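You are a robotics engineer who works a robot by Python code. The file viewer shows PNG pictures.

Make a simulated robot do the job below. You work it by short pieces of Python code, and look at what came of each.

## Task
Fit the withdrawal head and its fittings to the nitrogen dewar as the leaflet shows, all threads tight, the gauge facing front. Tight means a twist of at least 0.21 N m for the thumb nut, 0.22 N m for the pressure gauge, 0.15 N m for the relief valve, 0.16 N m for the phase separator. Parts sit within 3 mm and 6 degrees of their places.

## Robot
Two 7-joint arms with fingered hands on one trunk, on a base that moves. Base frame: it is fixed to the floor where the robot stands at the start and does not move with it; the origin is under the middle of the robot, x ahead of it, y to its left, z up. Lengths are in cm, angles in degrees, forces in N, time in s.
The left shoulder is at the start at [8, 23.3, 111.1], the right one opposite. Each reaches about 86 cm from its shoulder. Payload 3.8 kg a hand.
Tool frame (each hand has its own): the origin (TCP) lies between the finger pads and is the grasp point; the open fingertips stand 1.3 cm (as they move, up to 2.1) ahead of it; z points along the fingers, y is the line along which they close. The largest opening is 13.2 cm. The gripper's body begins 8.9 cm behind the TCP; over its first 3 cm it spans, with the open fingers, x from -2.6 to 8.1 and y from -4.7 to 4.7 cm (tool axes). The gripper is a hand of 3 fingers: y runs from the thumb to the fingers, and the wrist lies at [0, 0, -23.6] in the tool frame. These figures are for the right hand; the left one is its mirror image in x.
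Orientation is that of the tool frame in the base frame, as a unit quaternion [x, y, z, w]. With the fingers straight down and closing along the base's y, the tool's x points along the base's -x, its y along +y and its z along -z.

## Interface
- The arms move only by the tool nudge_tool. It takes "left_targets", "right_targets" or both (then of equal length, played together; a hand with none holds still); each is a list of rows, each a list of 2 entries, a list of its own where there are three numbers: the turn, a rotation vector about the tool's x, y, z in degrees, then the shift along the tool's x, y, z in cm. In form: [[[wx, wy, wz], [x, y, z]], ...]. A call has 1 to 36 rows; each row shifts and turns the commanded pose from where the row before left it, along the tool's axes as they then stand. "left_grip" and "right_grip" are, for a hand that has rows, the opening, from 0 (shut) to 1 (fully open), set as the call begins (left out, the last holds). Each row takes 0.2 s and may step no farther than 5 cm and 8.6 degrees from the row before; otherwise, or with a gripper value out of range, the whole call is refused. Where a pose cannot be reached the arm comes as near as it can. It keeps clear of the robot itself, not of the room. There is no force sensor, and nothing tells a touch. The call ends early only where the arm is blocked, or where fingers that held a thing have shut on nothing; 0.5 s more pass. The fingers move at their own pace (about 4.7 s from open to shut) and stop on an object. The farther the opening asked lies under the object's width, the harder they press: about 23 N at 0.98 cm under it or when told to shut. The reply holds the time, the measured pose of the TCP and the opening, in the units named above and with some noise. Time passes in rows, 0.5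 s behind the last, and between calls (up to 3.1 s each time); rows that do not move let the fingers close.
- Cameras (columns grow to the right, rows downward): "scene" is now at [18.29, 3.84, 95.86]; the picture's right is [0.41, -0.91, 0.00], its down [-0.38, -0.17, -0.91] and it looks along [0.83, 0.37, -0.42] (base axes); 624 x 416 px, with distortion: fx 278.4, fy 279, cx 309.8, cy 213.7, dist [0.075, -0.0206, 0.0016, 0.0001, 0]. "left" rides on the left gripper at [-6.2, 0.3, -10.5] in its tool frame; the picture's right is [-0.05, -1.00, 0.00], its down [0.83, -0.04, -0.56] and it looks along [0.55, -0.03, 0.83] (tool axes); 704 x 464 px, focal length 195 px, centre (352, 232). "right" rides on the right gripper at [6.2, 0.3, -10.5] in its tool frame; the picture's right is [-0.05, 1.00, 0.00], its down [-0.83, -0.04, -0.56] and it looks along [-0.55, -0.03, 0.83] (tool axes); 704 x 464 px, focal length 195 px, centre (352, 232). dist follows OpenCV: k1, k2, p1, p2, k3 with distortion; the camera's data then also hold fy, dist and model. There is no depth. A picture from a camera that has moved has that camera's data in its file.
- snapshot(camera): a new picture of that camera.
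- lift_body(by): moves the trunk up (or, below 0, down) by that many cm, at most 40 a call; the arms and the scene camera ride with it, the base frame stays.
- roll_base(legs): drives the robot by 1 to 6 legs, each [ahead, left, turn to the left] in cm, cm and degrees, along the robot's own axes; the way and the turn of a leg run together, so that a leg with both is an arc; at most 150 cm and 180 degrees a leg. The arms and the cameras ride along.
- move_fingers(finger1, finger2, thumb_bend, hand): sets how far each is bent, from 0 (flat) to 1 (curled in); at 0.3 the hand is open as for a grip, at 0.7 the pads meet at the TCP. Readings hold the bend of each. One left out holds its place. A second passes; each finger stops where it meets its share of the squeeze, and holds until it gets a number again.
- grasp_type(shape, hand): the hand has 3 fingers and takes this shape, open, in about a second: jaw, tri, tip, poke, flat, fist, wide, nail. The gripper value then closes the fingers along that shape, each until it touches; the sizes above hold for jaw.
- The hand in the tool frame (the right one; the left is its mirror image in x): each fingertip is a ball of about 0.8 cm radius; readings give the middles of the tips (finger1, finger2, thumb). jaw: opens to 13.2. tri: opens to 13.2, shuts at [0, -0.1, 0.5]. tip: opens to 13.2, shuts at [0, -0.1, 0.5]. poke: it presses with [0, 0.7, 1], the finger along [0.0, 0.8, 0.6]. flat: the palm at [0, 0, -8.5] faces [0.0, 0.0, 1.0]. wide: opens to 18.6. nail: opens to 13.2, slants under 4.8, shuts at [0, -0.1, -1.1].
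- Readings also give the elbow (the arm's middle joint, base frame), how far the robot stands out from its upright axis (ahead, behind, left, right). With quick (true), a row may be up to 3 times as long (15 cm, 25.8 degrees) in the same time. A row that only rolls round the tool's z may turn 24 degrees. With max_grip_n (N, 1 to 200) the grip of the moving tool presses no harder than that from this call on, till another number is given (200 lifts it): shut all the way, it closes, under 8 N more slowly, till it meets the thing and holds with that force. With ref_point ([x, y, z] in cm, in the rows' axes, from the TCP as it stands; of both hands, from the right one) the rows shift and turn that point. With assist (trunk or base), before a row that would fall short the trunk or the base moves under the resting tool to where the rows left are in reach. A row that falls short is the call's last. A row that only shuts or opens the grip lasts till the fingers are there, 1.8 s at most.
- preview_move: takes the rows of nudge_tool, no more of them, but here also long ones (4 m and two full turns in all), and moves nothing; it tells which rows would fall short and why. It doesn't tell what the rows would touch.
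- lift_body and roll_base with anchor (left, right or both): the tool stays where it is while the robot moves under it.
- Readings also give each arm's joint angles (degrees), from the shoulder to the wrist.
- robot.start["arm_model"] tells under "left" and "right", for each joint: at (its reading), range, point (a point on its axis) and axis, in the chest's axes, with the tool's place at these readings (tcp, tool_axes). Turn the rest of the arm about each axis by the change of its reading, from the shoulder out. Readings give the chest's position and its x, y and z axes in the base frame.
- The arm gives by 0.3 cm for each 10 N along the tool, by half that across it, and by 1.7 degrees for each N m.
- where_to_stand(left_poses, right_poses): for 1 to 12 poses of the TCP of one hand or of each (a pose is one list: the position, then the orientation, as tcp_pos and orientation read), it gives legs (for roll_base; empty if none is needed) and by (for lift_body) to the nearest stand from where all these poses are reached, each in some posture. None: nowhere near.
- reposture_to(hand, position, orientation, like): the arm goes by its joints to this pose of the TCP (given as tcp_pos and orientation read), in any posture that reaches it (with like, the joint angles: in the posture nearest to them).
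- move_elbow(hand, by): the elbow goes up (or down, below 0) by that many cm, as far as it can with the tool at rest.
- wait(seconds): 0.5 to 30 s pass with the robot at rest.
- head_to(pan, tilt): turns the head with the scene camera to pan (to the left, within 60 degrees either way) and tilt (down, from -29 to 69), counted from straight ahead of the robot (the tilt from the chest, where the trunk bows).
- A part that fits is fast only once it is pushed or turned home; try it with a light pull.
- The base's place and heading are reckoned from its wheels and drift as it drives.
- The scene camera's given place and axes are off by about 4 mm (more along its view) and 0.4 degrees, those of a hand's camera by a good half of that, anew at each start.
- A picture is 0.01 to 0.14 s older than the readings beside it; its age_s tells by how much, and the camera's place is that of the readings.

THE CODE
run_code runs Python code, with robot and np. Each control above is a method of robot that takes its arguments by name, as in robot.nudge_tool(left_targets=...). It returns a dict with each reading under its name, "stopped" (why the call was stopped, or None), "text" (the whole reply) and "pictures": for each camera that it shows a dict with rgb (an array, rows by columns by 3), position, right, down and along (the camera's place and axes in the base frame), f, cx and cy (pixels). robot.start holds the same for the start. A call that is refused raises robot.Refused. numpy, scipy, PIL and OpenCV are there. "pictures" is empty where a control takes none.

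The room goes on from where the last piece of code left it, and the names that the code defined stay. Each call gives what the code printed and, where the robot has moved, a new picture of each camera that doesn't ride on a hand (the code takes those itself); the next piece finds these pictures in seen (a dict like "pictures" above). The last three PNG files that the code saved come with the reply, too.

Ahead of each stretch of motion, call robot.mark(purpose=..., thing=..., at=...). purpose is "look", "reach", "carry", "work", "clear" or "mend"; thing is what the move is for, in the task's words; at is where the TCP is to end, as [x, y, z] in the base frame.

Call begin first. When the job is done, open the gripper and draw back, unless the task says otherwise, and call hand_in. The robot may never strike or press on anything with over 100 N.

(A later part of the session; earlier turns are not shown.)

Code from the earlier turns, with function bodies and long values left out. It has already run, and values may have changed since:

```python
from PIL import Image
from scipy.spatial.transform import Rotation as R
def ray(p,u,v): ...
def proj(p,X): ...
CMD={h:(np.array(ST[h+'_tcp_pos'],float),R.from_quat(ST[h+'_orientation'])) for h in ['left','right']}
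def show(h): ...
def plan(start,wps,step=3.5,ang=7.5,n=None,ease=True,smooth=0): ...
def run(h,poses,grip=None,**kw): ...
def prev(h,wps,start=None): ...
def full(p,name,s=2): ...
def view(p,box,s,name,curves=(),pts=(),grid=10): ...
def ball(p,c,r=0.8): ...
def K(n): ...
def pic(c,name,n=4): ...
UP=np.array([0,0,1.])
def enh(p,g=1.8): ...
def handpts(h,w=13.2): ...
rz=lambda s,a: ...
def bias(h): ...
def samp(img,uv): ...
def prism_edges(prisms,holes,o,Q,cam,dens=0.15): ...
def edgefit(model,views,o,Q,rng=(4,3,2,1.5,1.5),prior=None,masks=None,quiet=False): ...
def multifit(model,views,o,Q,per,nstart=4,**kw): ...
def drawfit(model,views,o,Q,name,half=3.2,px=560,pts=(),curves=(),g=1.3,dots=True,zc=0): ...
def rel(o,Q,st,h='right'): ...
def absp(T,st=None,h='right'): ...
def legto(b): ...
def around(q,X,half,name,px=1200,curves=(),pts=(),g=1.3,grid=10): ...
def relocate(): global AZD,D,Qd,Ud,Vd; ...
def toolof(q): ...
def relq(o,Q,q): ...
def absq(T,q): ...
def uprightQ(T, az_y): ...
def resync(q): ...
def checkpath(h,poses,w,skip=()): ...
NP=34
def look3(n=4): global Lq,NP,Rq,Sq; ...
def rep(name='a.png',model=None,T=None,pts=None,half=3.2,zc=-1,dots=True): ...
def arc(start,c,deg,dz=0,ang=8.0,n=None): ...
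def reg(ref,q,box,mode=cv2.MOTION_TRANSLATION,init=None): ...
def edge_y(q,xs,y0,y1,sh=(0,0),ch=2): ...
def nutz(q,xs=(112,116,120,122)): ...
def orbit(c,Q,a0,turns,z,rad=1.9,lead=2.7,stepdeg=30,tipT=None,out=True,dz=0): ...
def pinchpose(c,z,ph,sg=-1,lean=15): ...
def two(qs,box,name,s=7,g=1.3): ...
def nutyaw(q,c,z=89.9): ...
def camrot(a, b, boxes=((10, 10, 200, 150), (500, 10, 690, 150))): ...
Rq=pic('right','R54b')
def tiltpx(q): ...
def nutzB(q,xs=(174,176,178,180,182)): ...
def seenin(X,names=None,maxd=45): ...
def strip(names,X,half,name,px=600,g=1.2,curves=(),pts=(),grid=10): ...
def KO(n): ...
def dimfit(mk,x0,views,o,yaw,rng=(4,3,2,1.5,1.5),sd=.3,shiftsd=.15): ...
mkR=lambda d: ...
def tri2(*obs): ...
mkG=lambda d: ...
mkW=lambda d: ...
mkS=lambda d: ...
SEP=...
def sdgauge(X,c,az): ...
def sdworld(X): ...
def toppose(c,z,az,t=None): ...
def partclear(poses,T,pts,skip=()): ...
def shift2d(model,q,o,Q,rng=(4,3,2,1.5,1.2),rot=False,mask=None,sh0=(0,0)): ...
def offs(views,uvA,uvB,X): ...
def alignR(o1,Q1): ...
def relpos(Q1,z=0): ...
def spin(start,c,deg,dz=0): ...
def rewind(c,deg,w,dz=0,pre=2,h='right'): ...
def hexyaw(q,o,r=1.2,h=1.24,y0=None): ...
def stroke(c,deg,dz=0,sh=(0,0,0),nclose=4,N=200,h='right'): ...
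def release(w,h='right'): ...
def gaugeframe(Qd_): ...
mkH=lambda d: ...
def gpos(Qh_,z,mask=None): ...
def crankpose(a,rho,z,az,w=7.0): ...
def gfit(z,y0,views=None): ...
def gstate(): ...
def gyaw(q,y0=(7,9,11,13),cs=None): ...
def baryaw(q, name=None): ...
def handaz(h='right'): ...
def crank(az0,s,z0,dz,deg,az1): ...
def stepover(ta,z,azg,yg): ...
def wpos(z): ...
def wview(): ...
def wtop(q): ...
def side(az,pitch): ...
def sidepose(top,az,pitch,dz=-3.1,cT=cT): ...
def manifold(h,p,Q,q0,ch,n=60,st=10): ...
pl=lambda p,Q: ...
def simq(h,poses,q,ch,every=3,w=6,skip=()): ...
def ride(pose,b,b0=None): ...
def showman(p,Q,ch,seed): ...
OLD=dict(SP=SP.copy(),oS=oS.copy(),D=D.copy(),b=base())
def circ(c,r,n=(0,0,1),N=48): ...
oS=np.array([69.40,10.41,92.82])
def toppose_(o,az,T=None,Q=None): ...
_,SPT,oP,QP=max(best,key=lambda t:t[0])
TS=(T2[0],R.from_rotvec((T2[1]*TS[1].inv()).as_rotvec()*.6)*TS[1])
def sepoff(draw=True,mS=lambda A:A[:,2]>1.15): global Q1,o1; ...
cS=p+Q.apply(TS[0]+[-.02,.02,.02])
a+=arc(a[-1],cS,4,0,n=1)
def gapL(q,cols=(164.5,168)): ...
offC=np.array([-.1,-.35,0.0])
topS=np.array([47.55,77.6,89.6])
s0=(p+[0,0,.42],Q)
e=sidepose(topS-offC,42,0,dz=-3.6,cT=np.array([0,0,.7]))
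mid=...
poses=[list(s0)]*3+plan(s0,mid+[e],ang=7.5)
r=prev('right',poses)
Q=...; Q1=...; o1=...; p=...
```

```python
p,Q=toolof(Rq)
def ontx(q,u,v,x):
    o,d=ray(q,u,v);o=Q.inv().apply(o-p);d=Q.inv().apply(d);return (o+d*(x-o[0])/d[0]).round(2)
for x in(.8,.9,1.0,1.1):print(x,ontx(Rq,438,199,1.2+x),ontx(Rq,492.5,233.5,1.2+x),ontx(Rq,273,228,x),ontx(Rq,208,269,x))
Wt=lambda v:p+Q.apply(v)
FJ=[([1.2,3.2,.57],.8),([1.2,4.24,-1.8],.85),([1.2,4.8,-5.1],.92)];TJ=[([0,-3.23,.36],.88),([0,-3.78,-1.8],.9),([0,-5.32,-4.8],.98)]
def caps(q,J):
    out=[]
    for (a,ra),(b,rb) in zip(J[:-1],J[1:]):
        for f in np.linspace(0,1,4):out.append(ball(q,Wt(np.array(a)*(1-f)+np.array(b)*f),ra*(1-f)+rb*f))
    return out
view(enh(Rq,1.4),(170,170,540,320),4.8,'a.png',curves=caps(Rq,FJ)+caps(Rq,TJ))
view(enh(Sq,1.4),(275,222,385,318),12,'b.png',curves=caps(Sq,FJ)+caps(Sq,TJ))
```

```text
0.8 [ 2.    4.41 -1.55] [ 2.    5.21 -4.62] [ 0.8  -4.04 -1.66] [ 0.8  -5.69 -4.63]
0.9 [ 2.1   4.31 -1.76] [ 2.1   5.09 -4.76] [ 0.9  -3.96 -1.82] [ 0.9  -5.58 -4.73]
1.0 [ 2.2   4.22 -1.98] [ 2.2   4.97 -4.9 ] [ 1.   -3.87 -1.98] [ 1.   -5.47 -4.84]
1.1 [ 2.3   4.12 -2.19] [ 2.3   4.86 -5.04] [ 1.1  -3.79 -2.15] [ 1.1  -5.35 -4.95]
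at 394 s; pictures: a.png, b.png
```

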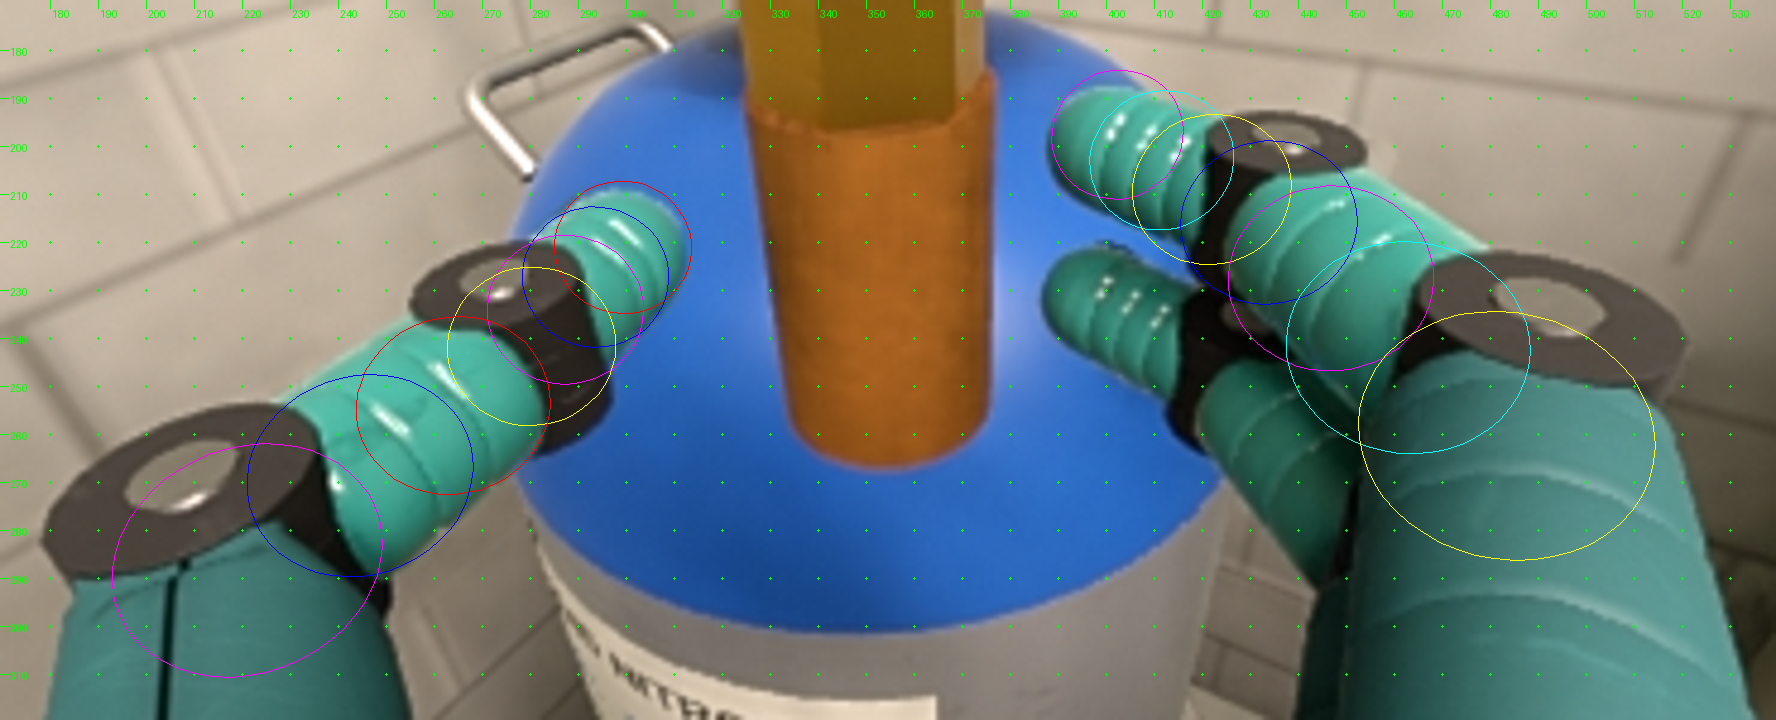

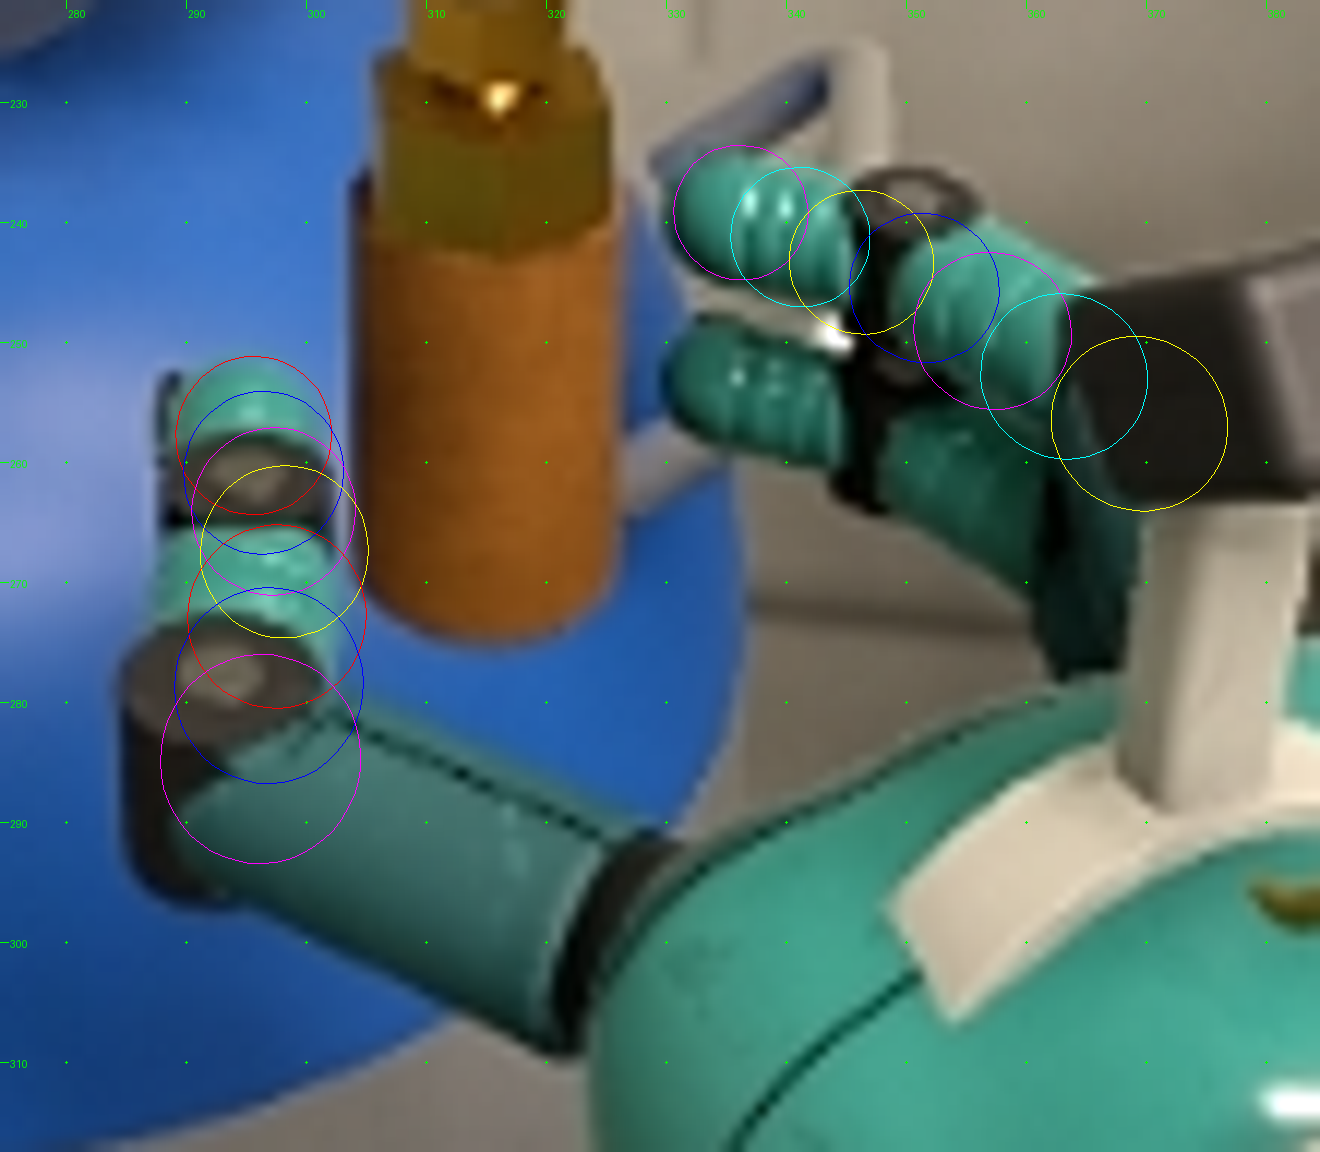

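```python
FJ=np.array([[3.22,.57,.8],[4.3,-1.78,.88],[4.9,-5.0,.98],[2.3,-10,1.15]]);TJ=np.array([[3.23,.36,.85],[3.88,-1.97,.92],[5.35,-4.95,1.0],[2.5,-10,1.15]])
def locus(J,z,dl,rc=1.52):
    S=np.concatenate([np.linspace(a,b,30) for a,b in zip(J[:-1],J[1:])]);rr=S[:,2]+rc-dl;ok=np.abs(S[:,1]-z)<rr
    return (S[ok,0]-np.sqrt(rr[ok]**2-(S[ok,1]-z)**2)).min()
pR,QR=CMD['right'];axC=pR+QR.apply([0,.14,.66])     # separator axis in the commanded frame
dl=lambda z:np.interp(z,[-4,.5],[.22,.32])
def rp(y,z,dz=0): return [axC-QR.apply([0,y,z])+[0,0,dz],QR]
ZS=np.linspace(1.0,-3.8,7)
fstroke=lambda k=0:[(locus(FJ,z,dl(z)+k),z) for z in ZS];tstroke=lambda k=0:[(-locus(TJ,z,dl(z)+k),z) for z in ZS[::-1]]
print(np.round(fstroke(),2).tolist(),np.round(tstroke(),2).tolist())
def sepyaw(draw=True):
    global o1,Q1
    o1,Q1=multifit(SEP,[Rq,Sq,Lq],o1,R.identity(),60,nstart=5,prior=np.array([.3,.3,.3,.3,.3,50]))
    p,Q=toolof(Rq);print('axis in tool',Q.inv().apply(o1+Q1.apply([0,0,-3.6])-p).round(2),'cmd',QR.inv().apply(axC-CMD['right'][0]).round(2),'yaw mod 60',round(Q1.as_euler('ZYX',degrees=True)[0]%60,1),'gap',gapL(Lq))
    if draw:drawfit(SEP,[Rq,Sq,Lq],o1,Q1,'b.png',half=3.5,px=600,g=1.2,zc=-1,dots=False)
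run('right',[rp(.7,.95)]+[rp(*c) for c in fstroke()]);show('right');look3();sepyaw()
```

```text
[[1.27, 1.0], [1.25, 0.2], [1.52, -0.6], [1.84, -1.4], [2.15, -2.2], [2.31, -3.0], [2.41, -3.8]] [[-2.29, -3.8], [-1.94, -3.0], [-1.69, -2.2], [-1.51, -1.4], [-1.33, -0.6], [-1.18, 0.2], [-1.28, 1.0]]
t=396.7 right pos [48.48 81.8  86.08] y [ 0.675 -0.738 -0.002] z [0.738 0.675 0.002] w 4.59 q [9.3, -5.4, -12.4, 93.2, -20.6, -5.8, 105.6] elb [9.47, 44.88, 85.85]
   tips [[1.15, 2.94, 0.54], [-1.17, 2.95, 0.53], [0.01, -3.23, 0.36]] bend [0.57, 0.57, 0.55] err [-0.44 -0.35  0.08] [ 0.18 -0.02  0.43]
pic 143 tool [48.57 81.82 86.05] err [-0.35 -0.33  0.05] [ 0.19 -0.05  0.17]
fit [47.4  77.54 89.42] axis tilt deg [-0.5  0.1] yaw 22.7 inl 289 / 399 shift [-0.7 -0.7  1.2  0.3] sd [0.01 0.01 0.01 0.07 0.1  0.59]
axis in tool [-0.21  2.41 -3.73] cmd [-0.    2.41 -3.8 ] yaw mod 60 22.7 gap (np.float64(84.4), np.float64(87.7), np.float64(429.7))
at 397 s; pictures: scene, b.png
```

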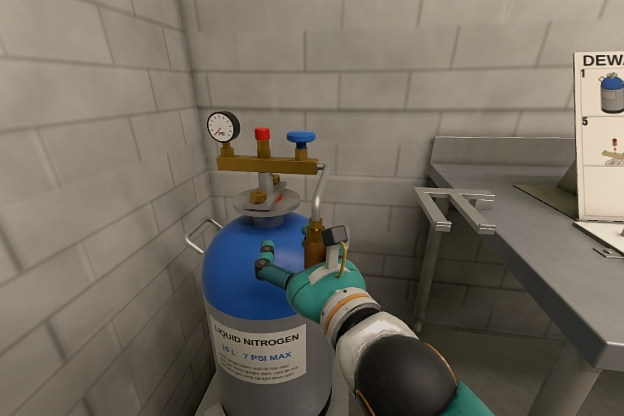

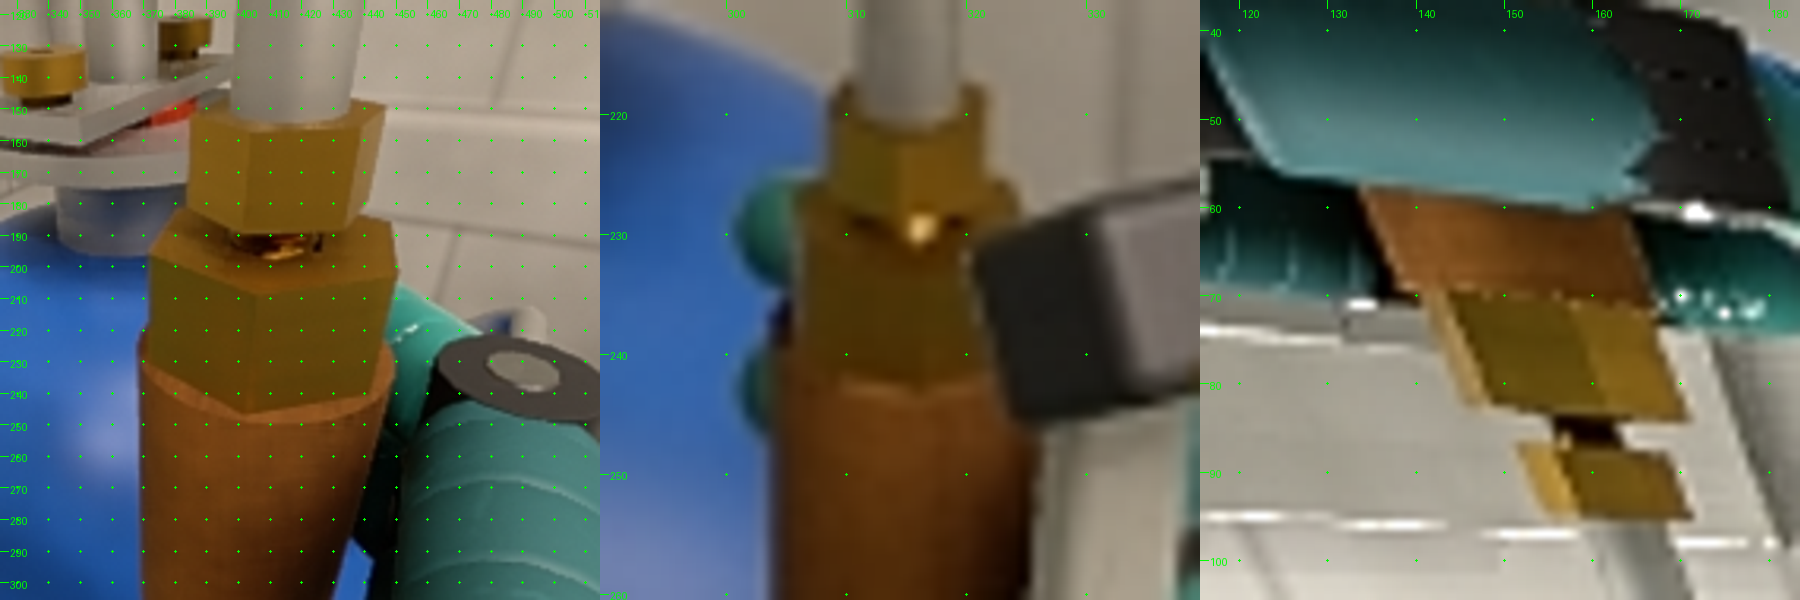

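```python
HX=([(6,.98,1.2,2.25),(16,.55,2.25,3.0)],[])
def gapR(q,yaw=None):
    if yaw is None: o,Q_=multifit(SEP,[q],o1,R.identity(),60,nstart=5,prior=np.array([.4,.4,.3,.3,.3,50]))
    else: o,Q_,_=edgefit(SEP,[q],o1,R.from_euler('z',yaw,degrees=True),prior=np.array([.4,.4,.3,.3,.3,5]),quiet=True)
    best=None
    for g0 in(.05,.25,.45):
        oh=o+[0,0,g0-1.2];uv,_,_,n=shift2d(HX,q,oh,QP,rng=(3,2,1.5,1.2),mask=lambda A:A[:,2]<2.9)
        J=(proj(q,oh+[0,0,1.75])-proj(q,oh+[0,0,1.65]))[0]/.1;g=g0+(uv-proj(q,oh)[0])@J/(J@J)
        if best is None or n>best[1]:best=(round(g,3),n)
    return best
for n,y in(('R138',8),('R139',8),('R140',23.5),('R141',23.5),('R142',23),('R143',23)):print(n,gapR(K(n),y))
def gapL(q):
    us=np.arange(164.5,167.51,.25);vs=np.arange(80,92,.1)
    prof=np.mean([samp(q['f64'],np.c_[u+(vs-85)*.25,vs+(u-166)*.085])[:,2] for u in us],0);lo=(prof[:12].mean()+prof[-12:].mean())/2
    bg=samp(q['f64'],np.c_[np.arange(172,176.),np.full(4,86.5)])[:,2].mean();return round((prof-lo).sum()*.1,1),round(prof.max()-lo),round(bg-lo)
print([gapL(K(f'L{i}')) for i in range(138,144)])
two([K('L142'),K('L143')],(140,65,180,100),'a.png',s=20)
```

```text
R138 (np.float64(0.404), np.int64(131))
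R139 (np.float64(0.402), np.int64(131))
R140 (np.float64(0.468), np.int64(65))
R141 (np.float64(0.461), np.int64(57))
R142 (np.float64(0.388), np.int64(119))
R143 (np.float64(0.343), np.int64(115))
[(np.float64(459.1), 111, 117), (np.float64(447.3), 111, 114), (np.float64(436.6), 112, 115), (np.float64(429.7), 119, 114), (np.float64(451.5), 111, 117), (np.float64(438.9), 124, 116)]
at 397 s; pictures: a.png
```

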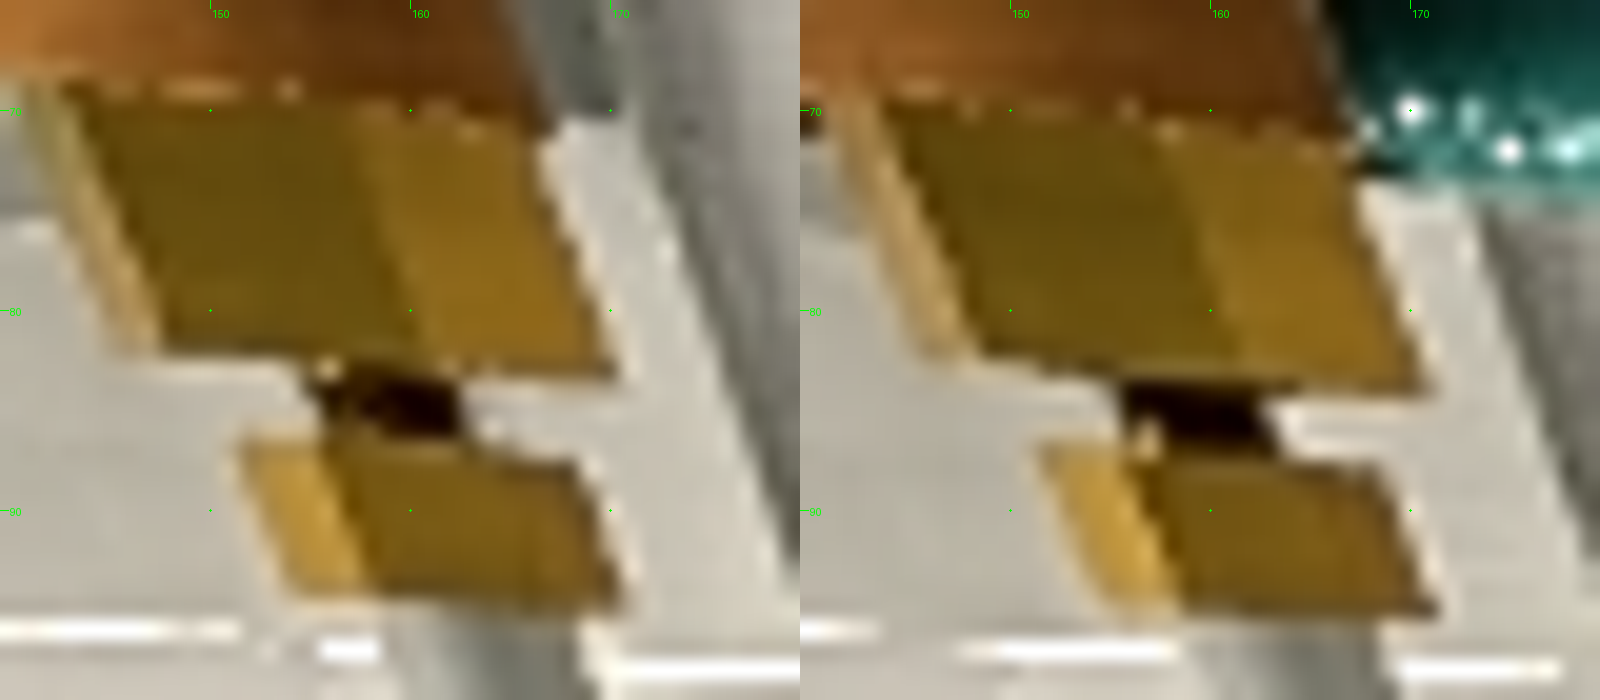

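```python
XD=[(1.2,-4.1),(-1.2,-4.1)];XT=[(0,1.2)]
path=XD+tstroke()+XT+fstroke()+XD+tstroke()
run('right',[rp(*c,dz=.15*i/len(path)) for i,c in enumerate(path)]);show('right');look3();sepyaw();print(gapR(Rq))
```

```text
t=402.3 right pos [47.4  76.04 86.36] y [ 0.675 -0.738 -0.003] z [0.738 0.675 0.001] w 4.7 q [2.3, 2.7, -14.5, 102.5, -18.1, -7.2, 109.4] elb [8.87, 39.15, 85.65]
   tips [[1.23, 3.17, 0.43], [-1.17, 3.16, 0.56], [-0.02, -3.33, 0.45]] bend [0.56, 0.56, 0.55] err [-0.43 -0.16  0.22] [0.15 0.06 0.46]
pic 144 tool [47.45 75.9  86.42] err [-0.38 -0.3   0.27] [0.28 0.04 0.21]
fit [47.41 77.42 89.54] axis tilt deg [-0.1  0.6] yaw 27.5 inl 329 / 424 shift [-0.8 -0.4  0.1 -0.1] sd [0.01 0.01 0.01 0.11 0.11 0.98]
axis in tool [-0.48 -1.11  0.97] cmd [-0.14 -1.28  1.  ] yaw mod 60 27.5 gap (np.float64(380.0), 110, 111)
fit [47.38 77.38 89.56] axis tilt deg [-0.4  0.3] yaw 27.8 inl 159 / 179 shift [] sd [0.01 0.02 0.01 0.13 0.12 1.08]
(np.float64(0.318), np.int64(134))
at 402 s; pictures: scene, b.png
```

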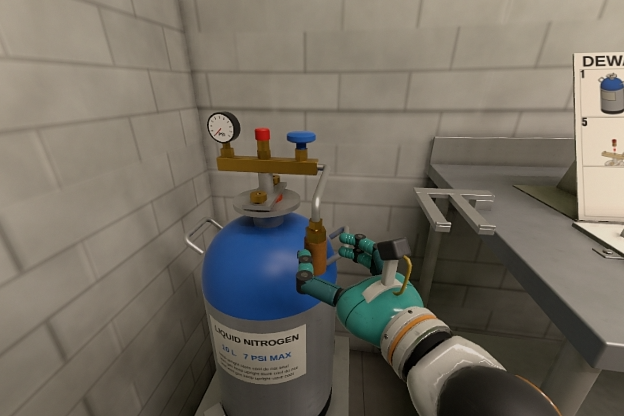

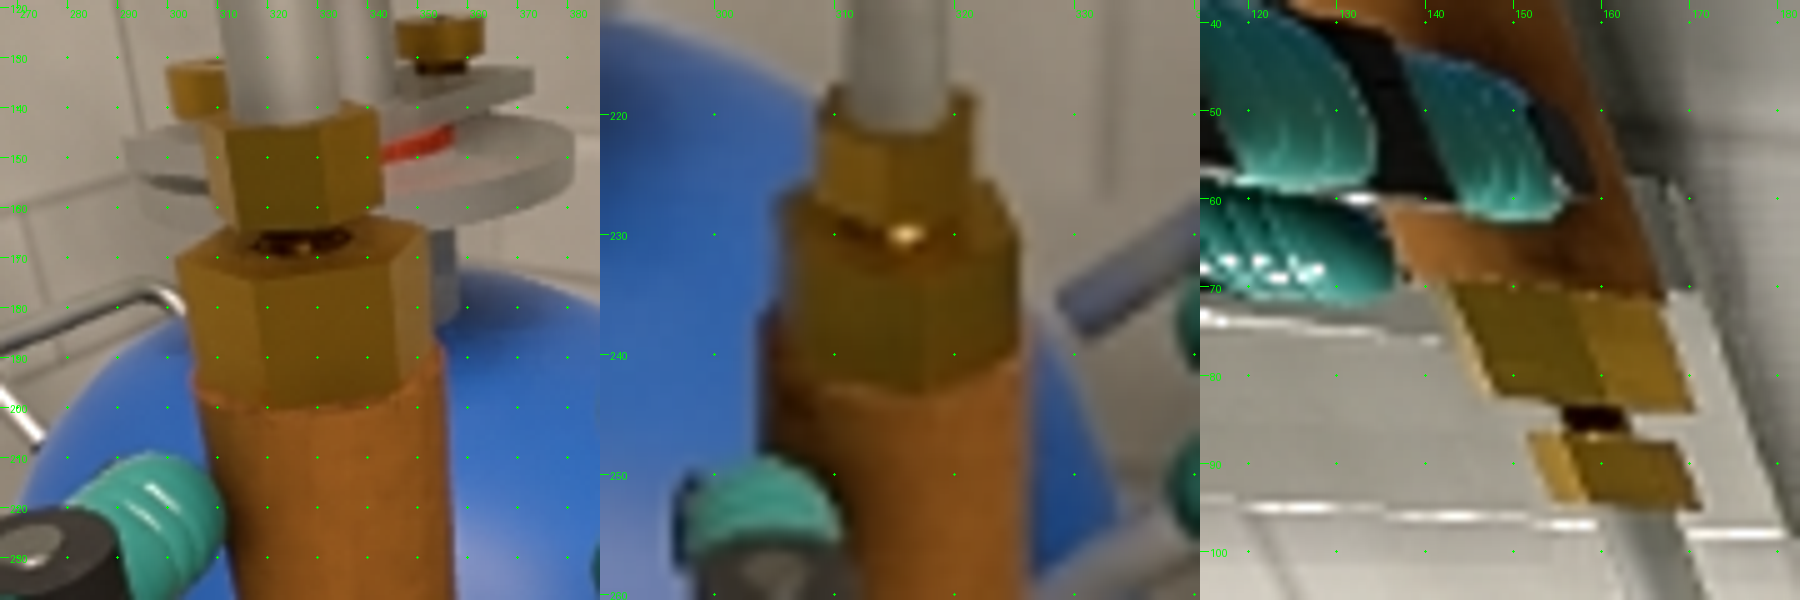

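```python
from scipy.ndimage import gaussian_filter
def unwrap(q,o,yaw=0,r=1.52):
    th=np.arange(0,360,2.);zs=np.arange(-1.7,-6.2,-.05);n=np.stack([np.cos(np.radians(th+yaw)),np.sin(np.radians(th+yaw)),0*th],1)
    X=o+r*n[None]+zs[:,None,None]*UP;d=q['position']-X;d/=np.linalg.norm(d,axis=-1)[...,None];dh=d.copy();dh[...,2]=0;dh/=np.linalg.norm(dh,axis=-1)[...,None];vis=(dh*n).sum(-1)>.4
    c=samp(q['f64'],proj(q,X.reshape(-1,3))).reshape(*X.shape);vis&=c[...,0]>c[...,1]*1.25;L=np.log(c[...,0]+1)
    from scipy.ndimage import binary_erosion
    vis=binary_erosion(vis,iterations=2,border_value=1);w=vis*1.;m=(L*w).sum(0)/np.maximum(w.sum(0),1);L=(L-m)*w
    return (L-gaussian_filter(L,8)/np.maximum(gaussian_filter(w,8),.05))*w,vis
UW={};rows=[]
for n,o0 in(('R120',OLD['oS']),('R121',OLD['oS']),('R52',OLD['oS']),('R133',oS),('R136',np.array([47.42,77.35,87.83])),('R141',o1),('R142',o1),('R143',o1),('R144',o1)):
    q=K(n);o,Q_=multifit(SEP,[q],o0,R.identity(),60,nstart=5,prior=np.array([.4,.4,.3,.3,.3,50]));UW[n]=unwrap(q,o);rows.append(np.where(UW[n][1],128+UW[n][0]*1800,0));rows.append(np.full((3,180),255))
im=np.clip(np.vstack(rows),0,255).astype(np.uint8);Image.fromarray(im).resize((180*6,int(im.shape[0]*1.7)),Image.BICUBIC).save('a.png')
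```

```text
fit [69.65 10.38 92.98] axis tilt deg [-0.  -0.3] yaw 5.4 inl 197 / 207 shift [] sd [0.01 0.03 0.02 0.18 0.11 1.14]
fit [69.7  10.24 92.88] axis tilt deg [ 0.1 -0.1] yaw 4.6 inl 190 / 203 shift [] sd [0.01 0.02 0.01 0.14 0.09 1.06]
fit [69.5  10.4  92.81] axis tilt deg [0.3 0. ] yaw 5.9 inl 147 / 163 shift [] sd [0.02 0.03 0.01 0.12 0.09 0.52]
fit [69.48 10.23 92.81] axis tilt deg [0.2 0.2] yaw 65.1 inl 183 / 201 shift [] sd [0.01 0.01 0.01 0.1  0.12 0.66]
fit [47.42 77.35 87.83] axis tilt deg [-0.9 -0.2] yaw 7.6 inl 140 / 160 shift [] sd [0.01 0.01 0.01 0.1  0.11 0.64]
fit [47.59 77.76 89.36] axis tilt deg [-2.9  2.1] yaw 37.8 inl 72 / 111 shift [] sd [0.01 0.03 0.03 0.18 0.12 1.11]
fit [47.53 77.37 89.42] axis tilt deg [-0.4  0.3] yaw 24.2 inl 176 / 195 shift [] sd [0.01 0.01 0.01 0.12 0.12 0.97]
fit [47.4  77.54 89.42] axis tilt deg [-0.5  0.1] yaw 23.0 inl 138 / 173 shift [] sd [0.01 0.01 0.01 0.07 0.09 0.6 ]
fit [47.38 77.38 89.56] axis tilt deg [-0.4  0.3] yaw 27.8 inl 159 / 179 shift [] sd [0.01 0.02 0.01 0.13 0.12 1.08]
at 402 s; pictures: a.png
```

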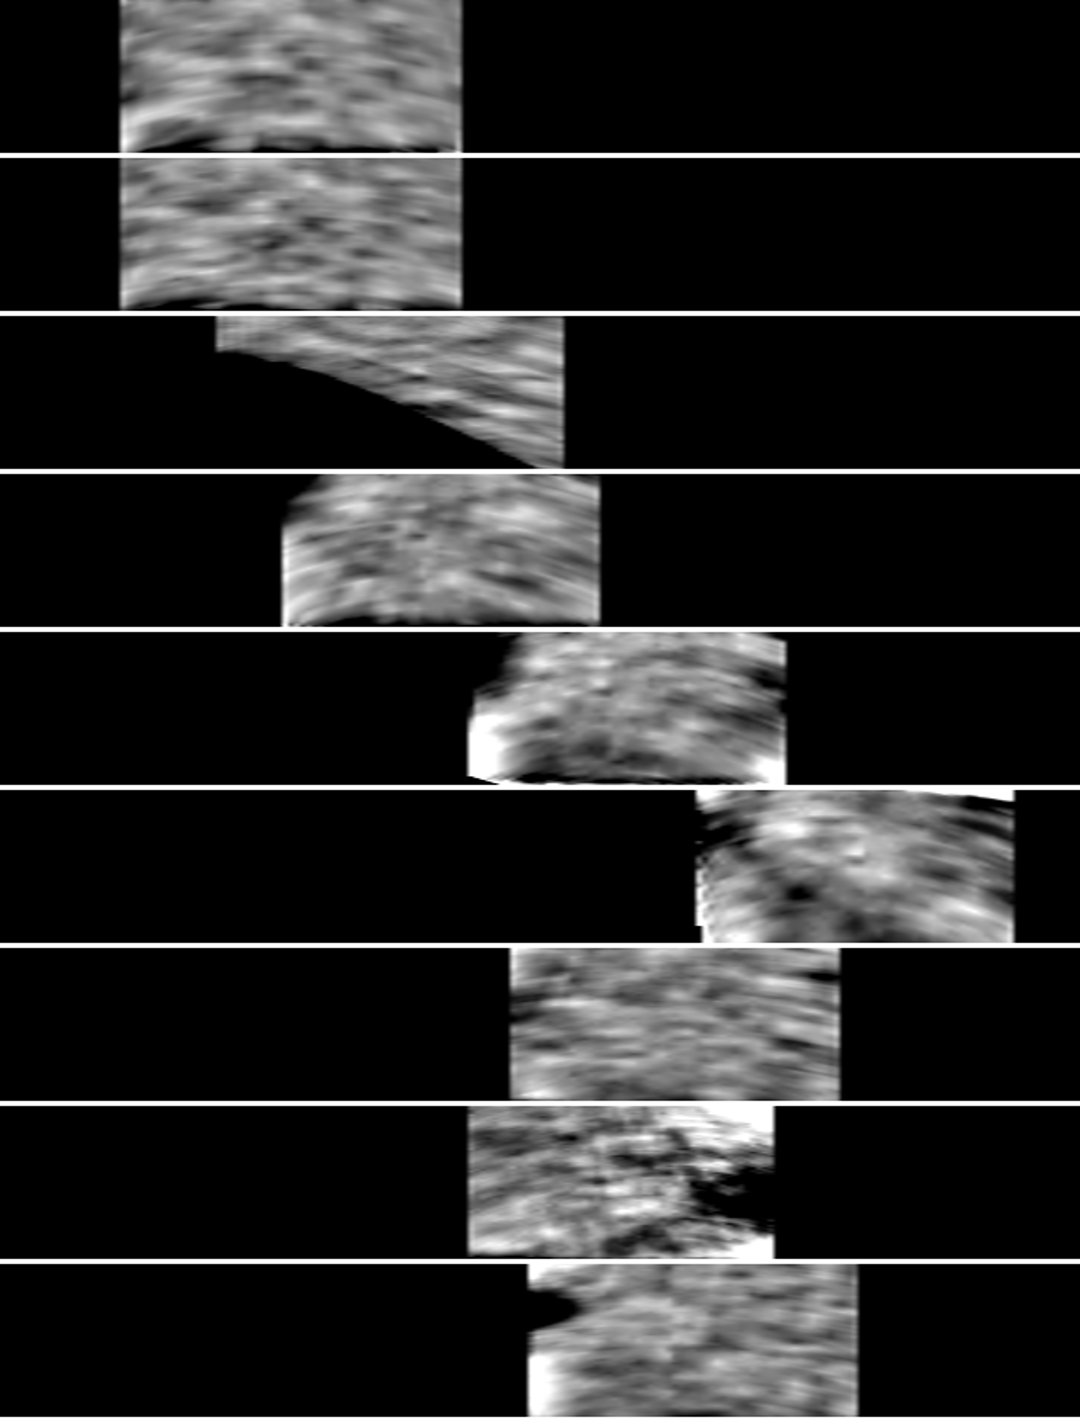

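```python
Rq=pic('right','R144b',16)
def unw(q,o,r=1.52):
    L,vis=unwrap(q,o,r=r);w=vis*1.;f=lambda s:gaussian_filter(L*w,s,mode='wrap')/np.maximum(gaussian_filter(w,s,mode='wrap'),.05);B=(f(.8)-f(3))*w
    B=B/np.sqrt(gaussian_filter(B**2,6)/np.maximum(gaussian_filter(w,6),.05)+1e-8);vis=vis.copy();vis[:4]=False;vis[-8:]=False;return B*vis,vis
def xc(a,b,k=3):
    out=[]
    for s in range(180):
        best=(-9,0,0)
        for dz in(-2,-1,0,1,2):
            A=np.roll(a[0],(dz,s),(0,1));m=np.roll(a[1],(dz,s),(0,1))&b[1]
            if m.sum()>500:c=np.corrcoef(A[m],b[0][m])[0,1];best=max(best,(c*np.sqrt(m.sum()/25),c,dz))
        out.append((round(best[0],1),round(best[1],2),2*s))
    res=[]
    for x in sorted(out,reverse=True):
        if all(abs((x[2]-y[2]+180)%360-180)>8 for y in res):res.append(x)
    return [tuple(float(v) for v in x) for x in res[:k]]
OO={'R120':[69.65,10.38,92.98],'R121':[69.7,10.24,92.88],'R52':[69.5,10.4,92.81],'R133':[69.48,10.23,92.81],'R136':[47.42,77.35,87.83],'R141':[47.87,77.38,89.75],'R142':[47.53,77.37,89.42],'R143':[47.4,77.54,89.42],'R144':[47.38,77.38,89.56]}
OO['R144b']=multifit(SEP,[Rq],o1,R.identity(),60,nstart=5,prior=np.array([.4,.4,.3,.3,.3,50]))[0]
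UW={n:unw(K(n),np.array(o)) for n,o in OO.items()}
for a,b in(('R133','R136'),('R121','R133'),('R133','R141'),('R121','R142'),('R133','R142'),('R142','R143'),('R133','R143'),('R121','R143'),('R142','R144b'),('R143','R144b'),('R133','R144b'),('R121','R144b'),('R144','R144b')):print(a,b,xc(UW[a],UW[b]))
```

```text
fit [47.39 77.38 89.56] axis tilt deg [-0.4  0.3] yaw 28.0 inl 157 / 178 shift [] sd [0.01 0.02 0.01 0.14 0.12 1.11]
R133 R136 [(6.3, 0.5, 64.0), (1.7, 0.22, 132.0), (1.5, 0.15, 100.0)]
R121 R133 [(3.7, 0.39, 358.0), (1.6, 0.13, 68.0), (1.4, 0.17, 116.0)]
R133 R141 [(6.0, 0.48, 140.0), (2.0, 0.24, 76.0), (1.6, 0.22, 204.0)]
R121 R142 [(8.0, 0.64, 140.0), (1.9, 0.16, 114.0), (1.2, 0.15, 198.0)]
R133 R142 [(4.0, 0.48, 142.0), (1.6, 0.15, 108.0), (0.9, 0.09, 24.0)]
R142 R143 [(2.2, 0.35, 62.0), (1.5, 0.13, 358.0), (1.4, 0.11, 334.0)]
R133 R143 [(2.1, 0.19, 82.0), (2.0, 0.26, 126.0), (1.5, 0.25, 338.0)]
R121 R143 [(2.6, 0.35, 38.0), (2.5, 0.48, 200.0), (1.5, 0.13, 140.0)]
R142 R144b [(1.4, 0.3, 102.0), (1.3, 0.19, 86.0), (1.2, 0.11, 42.0)]
R143 R144b [(5.2, 0.53, 66.0), (1.8, 0.25, 314.0), (1.3, 0.11, 38.0)]
R133 R144b [(1.9, 0.15, 90.0), (1.7, 0.19, 28.0), (1.6, 0.22, 156.0)]
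R121 R144b [(2.4, 0.21, 110.0), (2.3, 0.36, 50.0), (1.5, 0.14, 174.0)]
R144 R144b [(12.8, 0.98, 0.0), (1.6, 0.18, 60.0), (1.2, 0.19, 274.0)]
at 402 s; pictures: none, as the robot has not moved
```

```python
MAPS=[('R120',0),('R121',0),('R52',0),('R133',0),('R142',140),('R143',200),('R144b',266)]
def absyaw(name,o):
    UW[name]=unw(K(name),o);S=0;Wt_=0
    for n,a in MAPS:S=S+np.roll(UW[n][0],-int(round(a/2)),1);Wt_=Wt_+np.roll(UW[n][1]*1.,-int(round(a/2)),1)
    return xc((S/np.sqrt(np.maximum(Wt_,1)),Wt_>0),UW[name],4)
path=XT+fstroke(.3)+XD+tstroke(.38)
run('right',[rp(*c,dz=.05) for c in path],max_grip_n=14);show('right');look3(8);sepyaw();print(gapR(Rq),absyaw(f'R{NP-1}',o1))
print('dewar shift px',reg(K('S131'),Sq,(200,105,320,175)))
```

```text
t=406.1 right pos [47.55 75.87 86.23] y [ 0.676 -0.737 -0.006] z [0.737 0.676 0.005] w 4.71 q [2.5, 2.9, -14.1, 102.3, -14.7, -6.8, 106.3] elb [8.87, 39.16, 85.6]
   tips [[1.23, 3.17, 0.43], [-1.17, 3.16, 0.56], [0.0, -3.32, 0.37]] bend [0.56, 0.56, 0.55] err [-0.55 -0.03  0.18] [ 0.44 -0.01  0.53]
pic 145 tool [47.74 75.84 86.34] err [-0.36 -0.06  0.29] [ 0.37 -0.    0.4 ]
fit [47.5  77.42 89.58] axis tilt deg [-0.3  0.5] yaw 35.2 inl 321 / 403 shift [-0.8 -0.4  0.5  0.3] sd [0.01 0.02 0.01 0.1  0.11 0.65]
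axis in tool [-0.37 -1.29  0.88] cmd [-0.05 -1.69  1.  ] yaw mod 60 35.2 gap (np.float64(341.8), 113, 114)
fit [47.48 77.4  89.59] axis tilt deg [-0.5  0.2] yaw 36.8 inl 149 / 174 shift [] sd [0.01 0.02 0.01 0.14 0.12 0.71]
(np.float64(0.253), np.int64(123)) [(7.9, 0.6, 92.0), (1.9, 0.14, 124.0), (1.8, 0.14, 276.0), (1.7, 0.19, 28.0)]
dewar shift px [0.258 0.204]
at 406 s; pictures: scene, b.png
```

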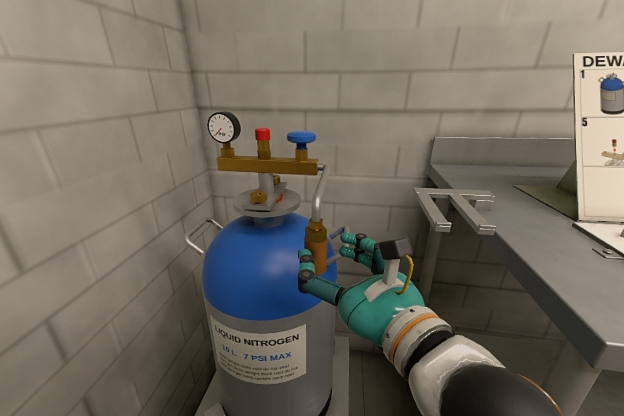

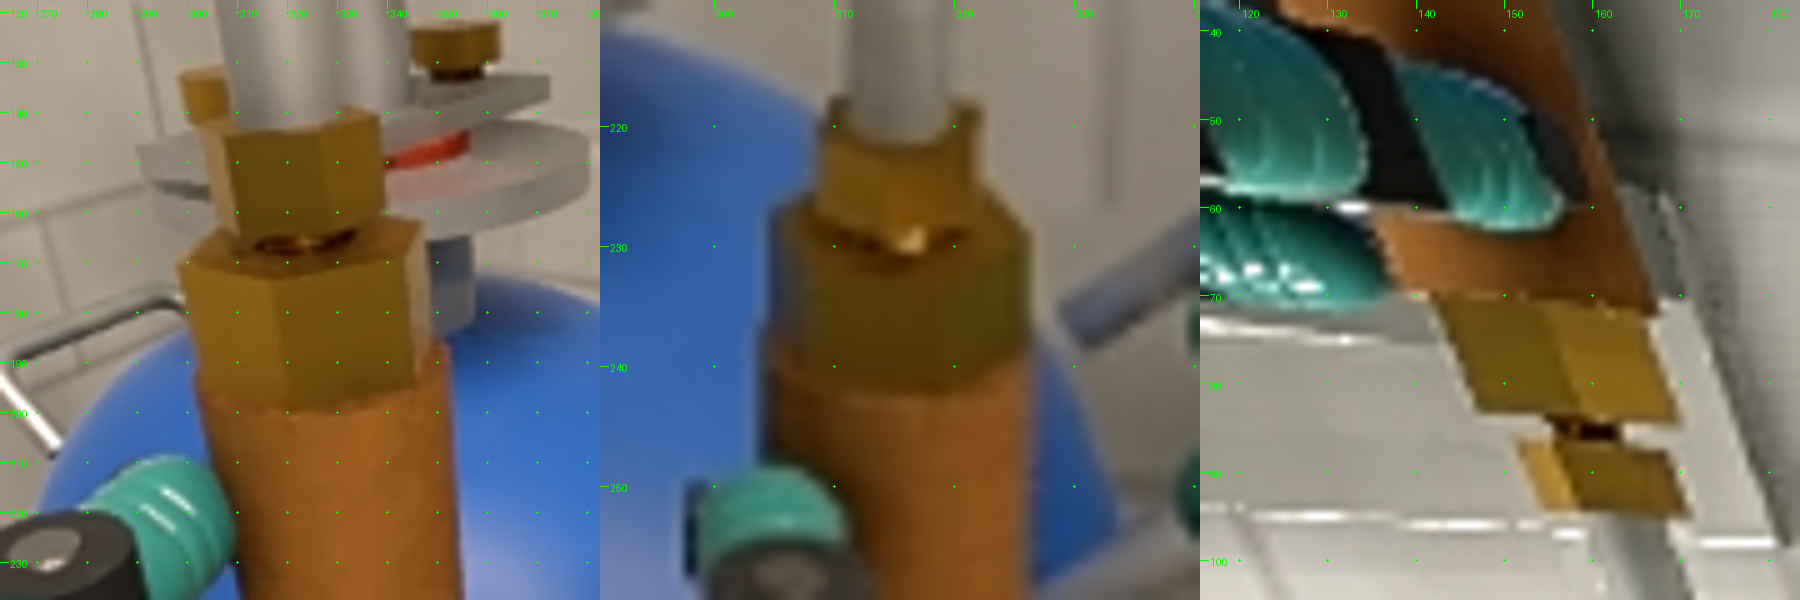

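```python
MAPS.append(('R145',452))
path=(XT+fstroke(.3)+XD+tstroke(.38))*3
run('right',[rp(*c,dz=.05+.15*i/len(path)) for i,c in enumerate(path)]);show('right');look3(8);sepyaw();print(gapR(Rq),absyaw(f'R{NP-1}',o1))
print('dewar shift px',reg(K('S131'),Sq,(200,105,320,175)))
```

```text
t=417.3 right pos [47.69 75.78 86.4 ] y [ 0.675 -0.738 -0.005] z [0.738 0.675 0.003] w 4.92 q [2.5, 3.7, -14.4, 102.8, -17.4, -7.1, 109.7] elb [9.12, 38.61, 85.69]
   tips [[1.24, 3.11, 0.48], [-1.19, 3.03, 0.51], [-0.04, -3.49, 0.37]] bend [0.56, 0.56, 0.54] err [-0.41 -0.12  0.2 ] [0.33 0.04 0.43]
pic 146 tool [47.69 75.66 86.36] err [-0.41 -0.24  0.16] [ 0.37 -0.04  0.48]
fit [47.43 77.42 89.88] axis tilt deg [-0.4  0.5] yaw 18.2 inl 350 / 445 shift [-0.7 -0.4  0.9  0.8] sd [0.01 0.01 0.01 0.11 0.11 0.8 ]
axis in tool [-0.09 -1.43  1.  ] cmd [-0.2  -1.69  1.  ] yaw mod 60 18.2 gap (np.float64(38.8), 27, 113)
fit [47.42 77.4  89.88] axis tilt deg [-0.7  0.2] yaw 18.2 inl 149 / 166 shift [] sd [0.01 0.02 0.01 0.14 0.12 1.18]
(np.float64(-0.058), np.int64(112)) [(2.3, 0.3, 16.0), (1.7, 0.15, 296.0), (1.5, 0.11, 118.0), (1.4, 0.13, 62.0)]
dewar shift px [ 0.281 -0.411]
at 417 s; pictures: scene, b.png
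```

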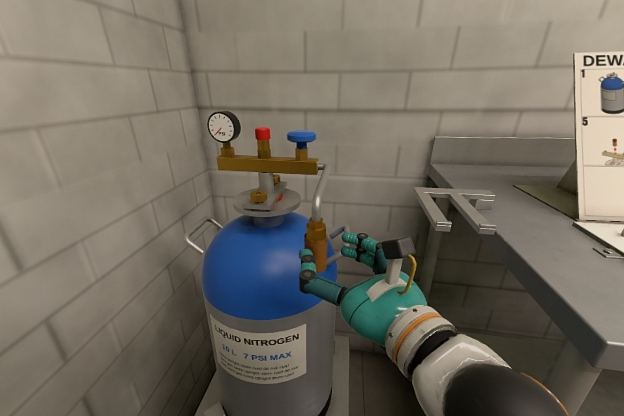

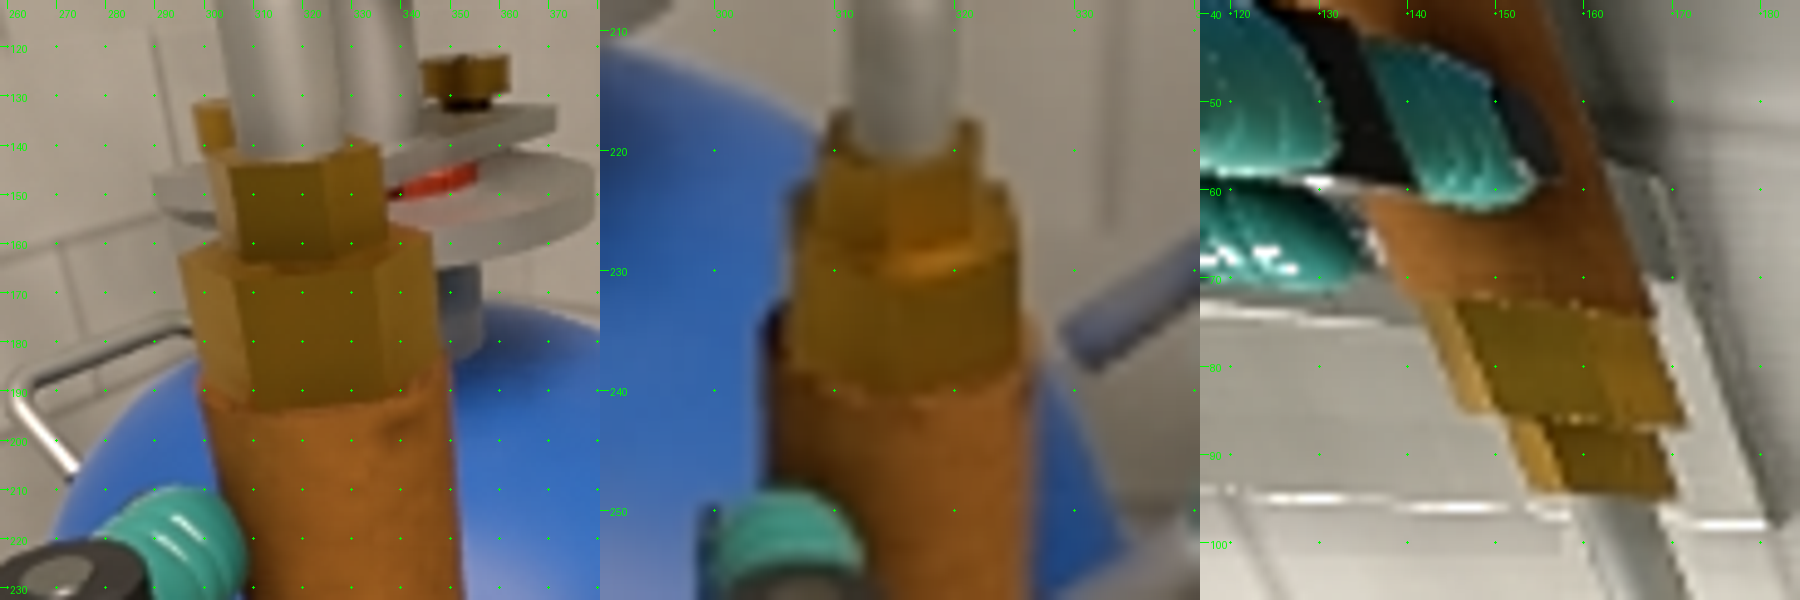

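```python
MAPS.append(('R146',1093))
topC=np.r_[axC[:2],89.85]
e=sidepose(topC,26,20,dz=-3.25,cT=np.array([0,-.02,.35]))
poses=[rp(-.4,.7,.2)];poses+=plan(poses[0],[e],ang=7.5);checkpath('right',poses,4.7);r=prev('right',poses+arc(e,topC,72,n=9))
if 'every row is in reach' in r['text']:
    robot.mark(purpose='work',thing='phase separator',at=[float(v) for v in e[0]])
    run('right',poses);show('right');look3()
    o1,Q1,_=edgefit(SEP,[Rq,Sq,Lq],o1,Q1,prior=np.array([.3,.3,.3,.5,.5,5]))
    p,Q=toolof(Rq);cc=Q.inv().apply(o1+Q1.apply([0,0,-3.25])-p);print('axis pt in tool',cc.round(2))
    drawfit(SEP,[Rq,Sq,Lq],o1,Q1,'b.png',half=5,px=600,g=1.2,zc=-2)
```

```text
min clearance (np.float64(2.1), 'pipe') [np.float64(2.6), np.float64(2.5), np.float64(2.4), np.float64(2.3), np.float64(2.2), np.float64(2.1)]
every row is in reach
right fingertips at the last pose, as now bent (base frame): [[50.5, 78.6, 87.6], [50.6, 77.8, 85.4], [44.1, 77.2, 86.5]]
t=419.5 right pos [47.15 77.4  86.78] y [ 0.444 -0.896 -0.002] z [ 0.843  0.418 -0.339] w 4.74 q [9.0, -5.2, -20.9, 109.6, -36.5, -48.7, 121.0] elb [9.03, 45.28, 86.1]
   tips [[1.24, 3.11, 0.48], [-1.19, 3.03, 0.51], [0.06, -3.3, 0.33]] bend [0.56, 0.56, 0.55] err [-0.28 -0.26  0.06] [ 0.2  -0.14  0.36]
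pic 147 tool [47.1  77.49 86.86] err [-0.32 -0.17  0.14] [ 0.2  -0.22  0.27]
fit [47.41 77.69 90.05] axis tilt deg [-0.4  0.1] yaw 20.4 inl 318 / 447 shift [ 0.4  0.3 -1.1  0. ] sd [0.01 0.01 0.02 0.09 0.12 0.52]
axis pt in tool [ 0.08 -0.03  0.38]
at 419 s; pictures: scene, b.png
```

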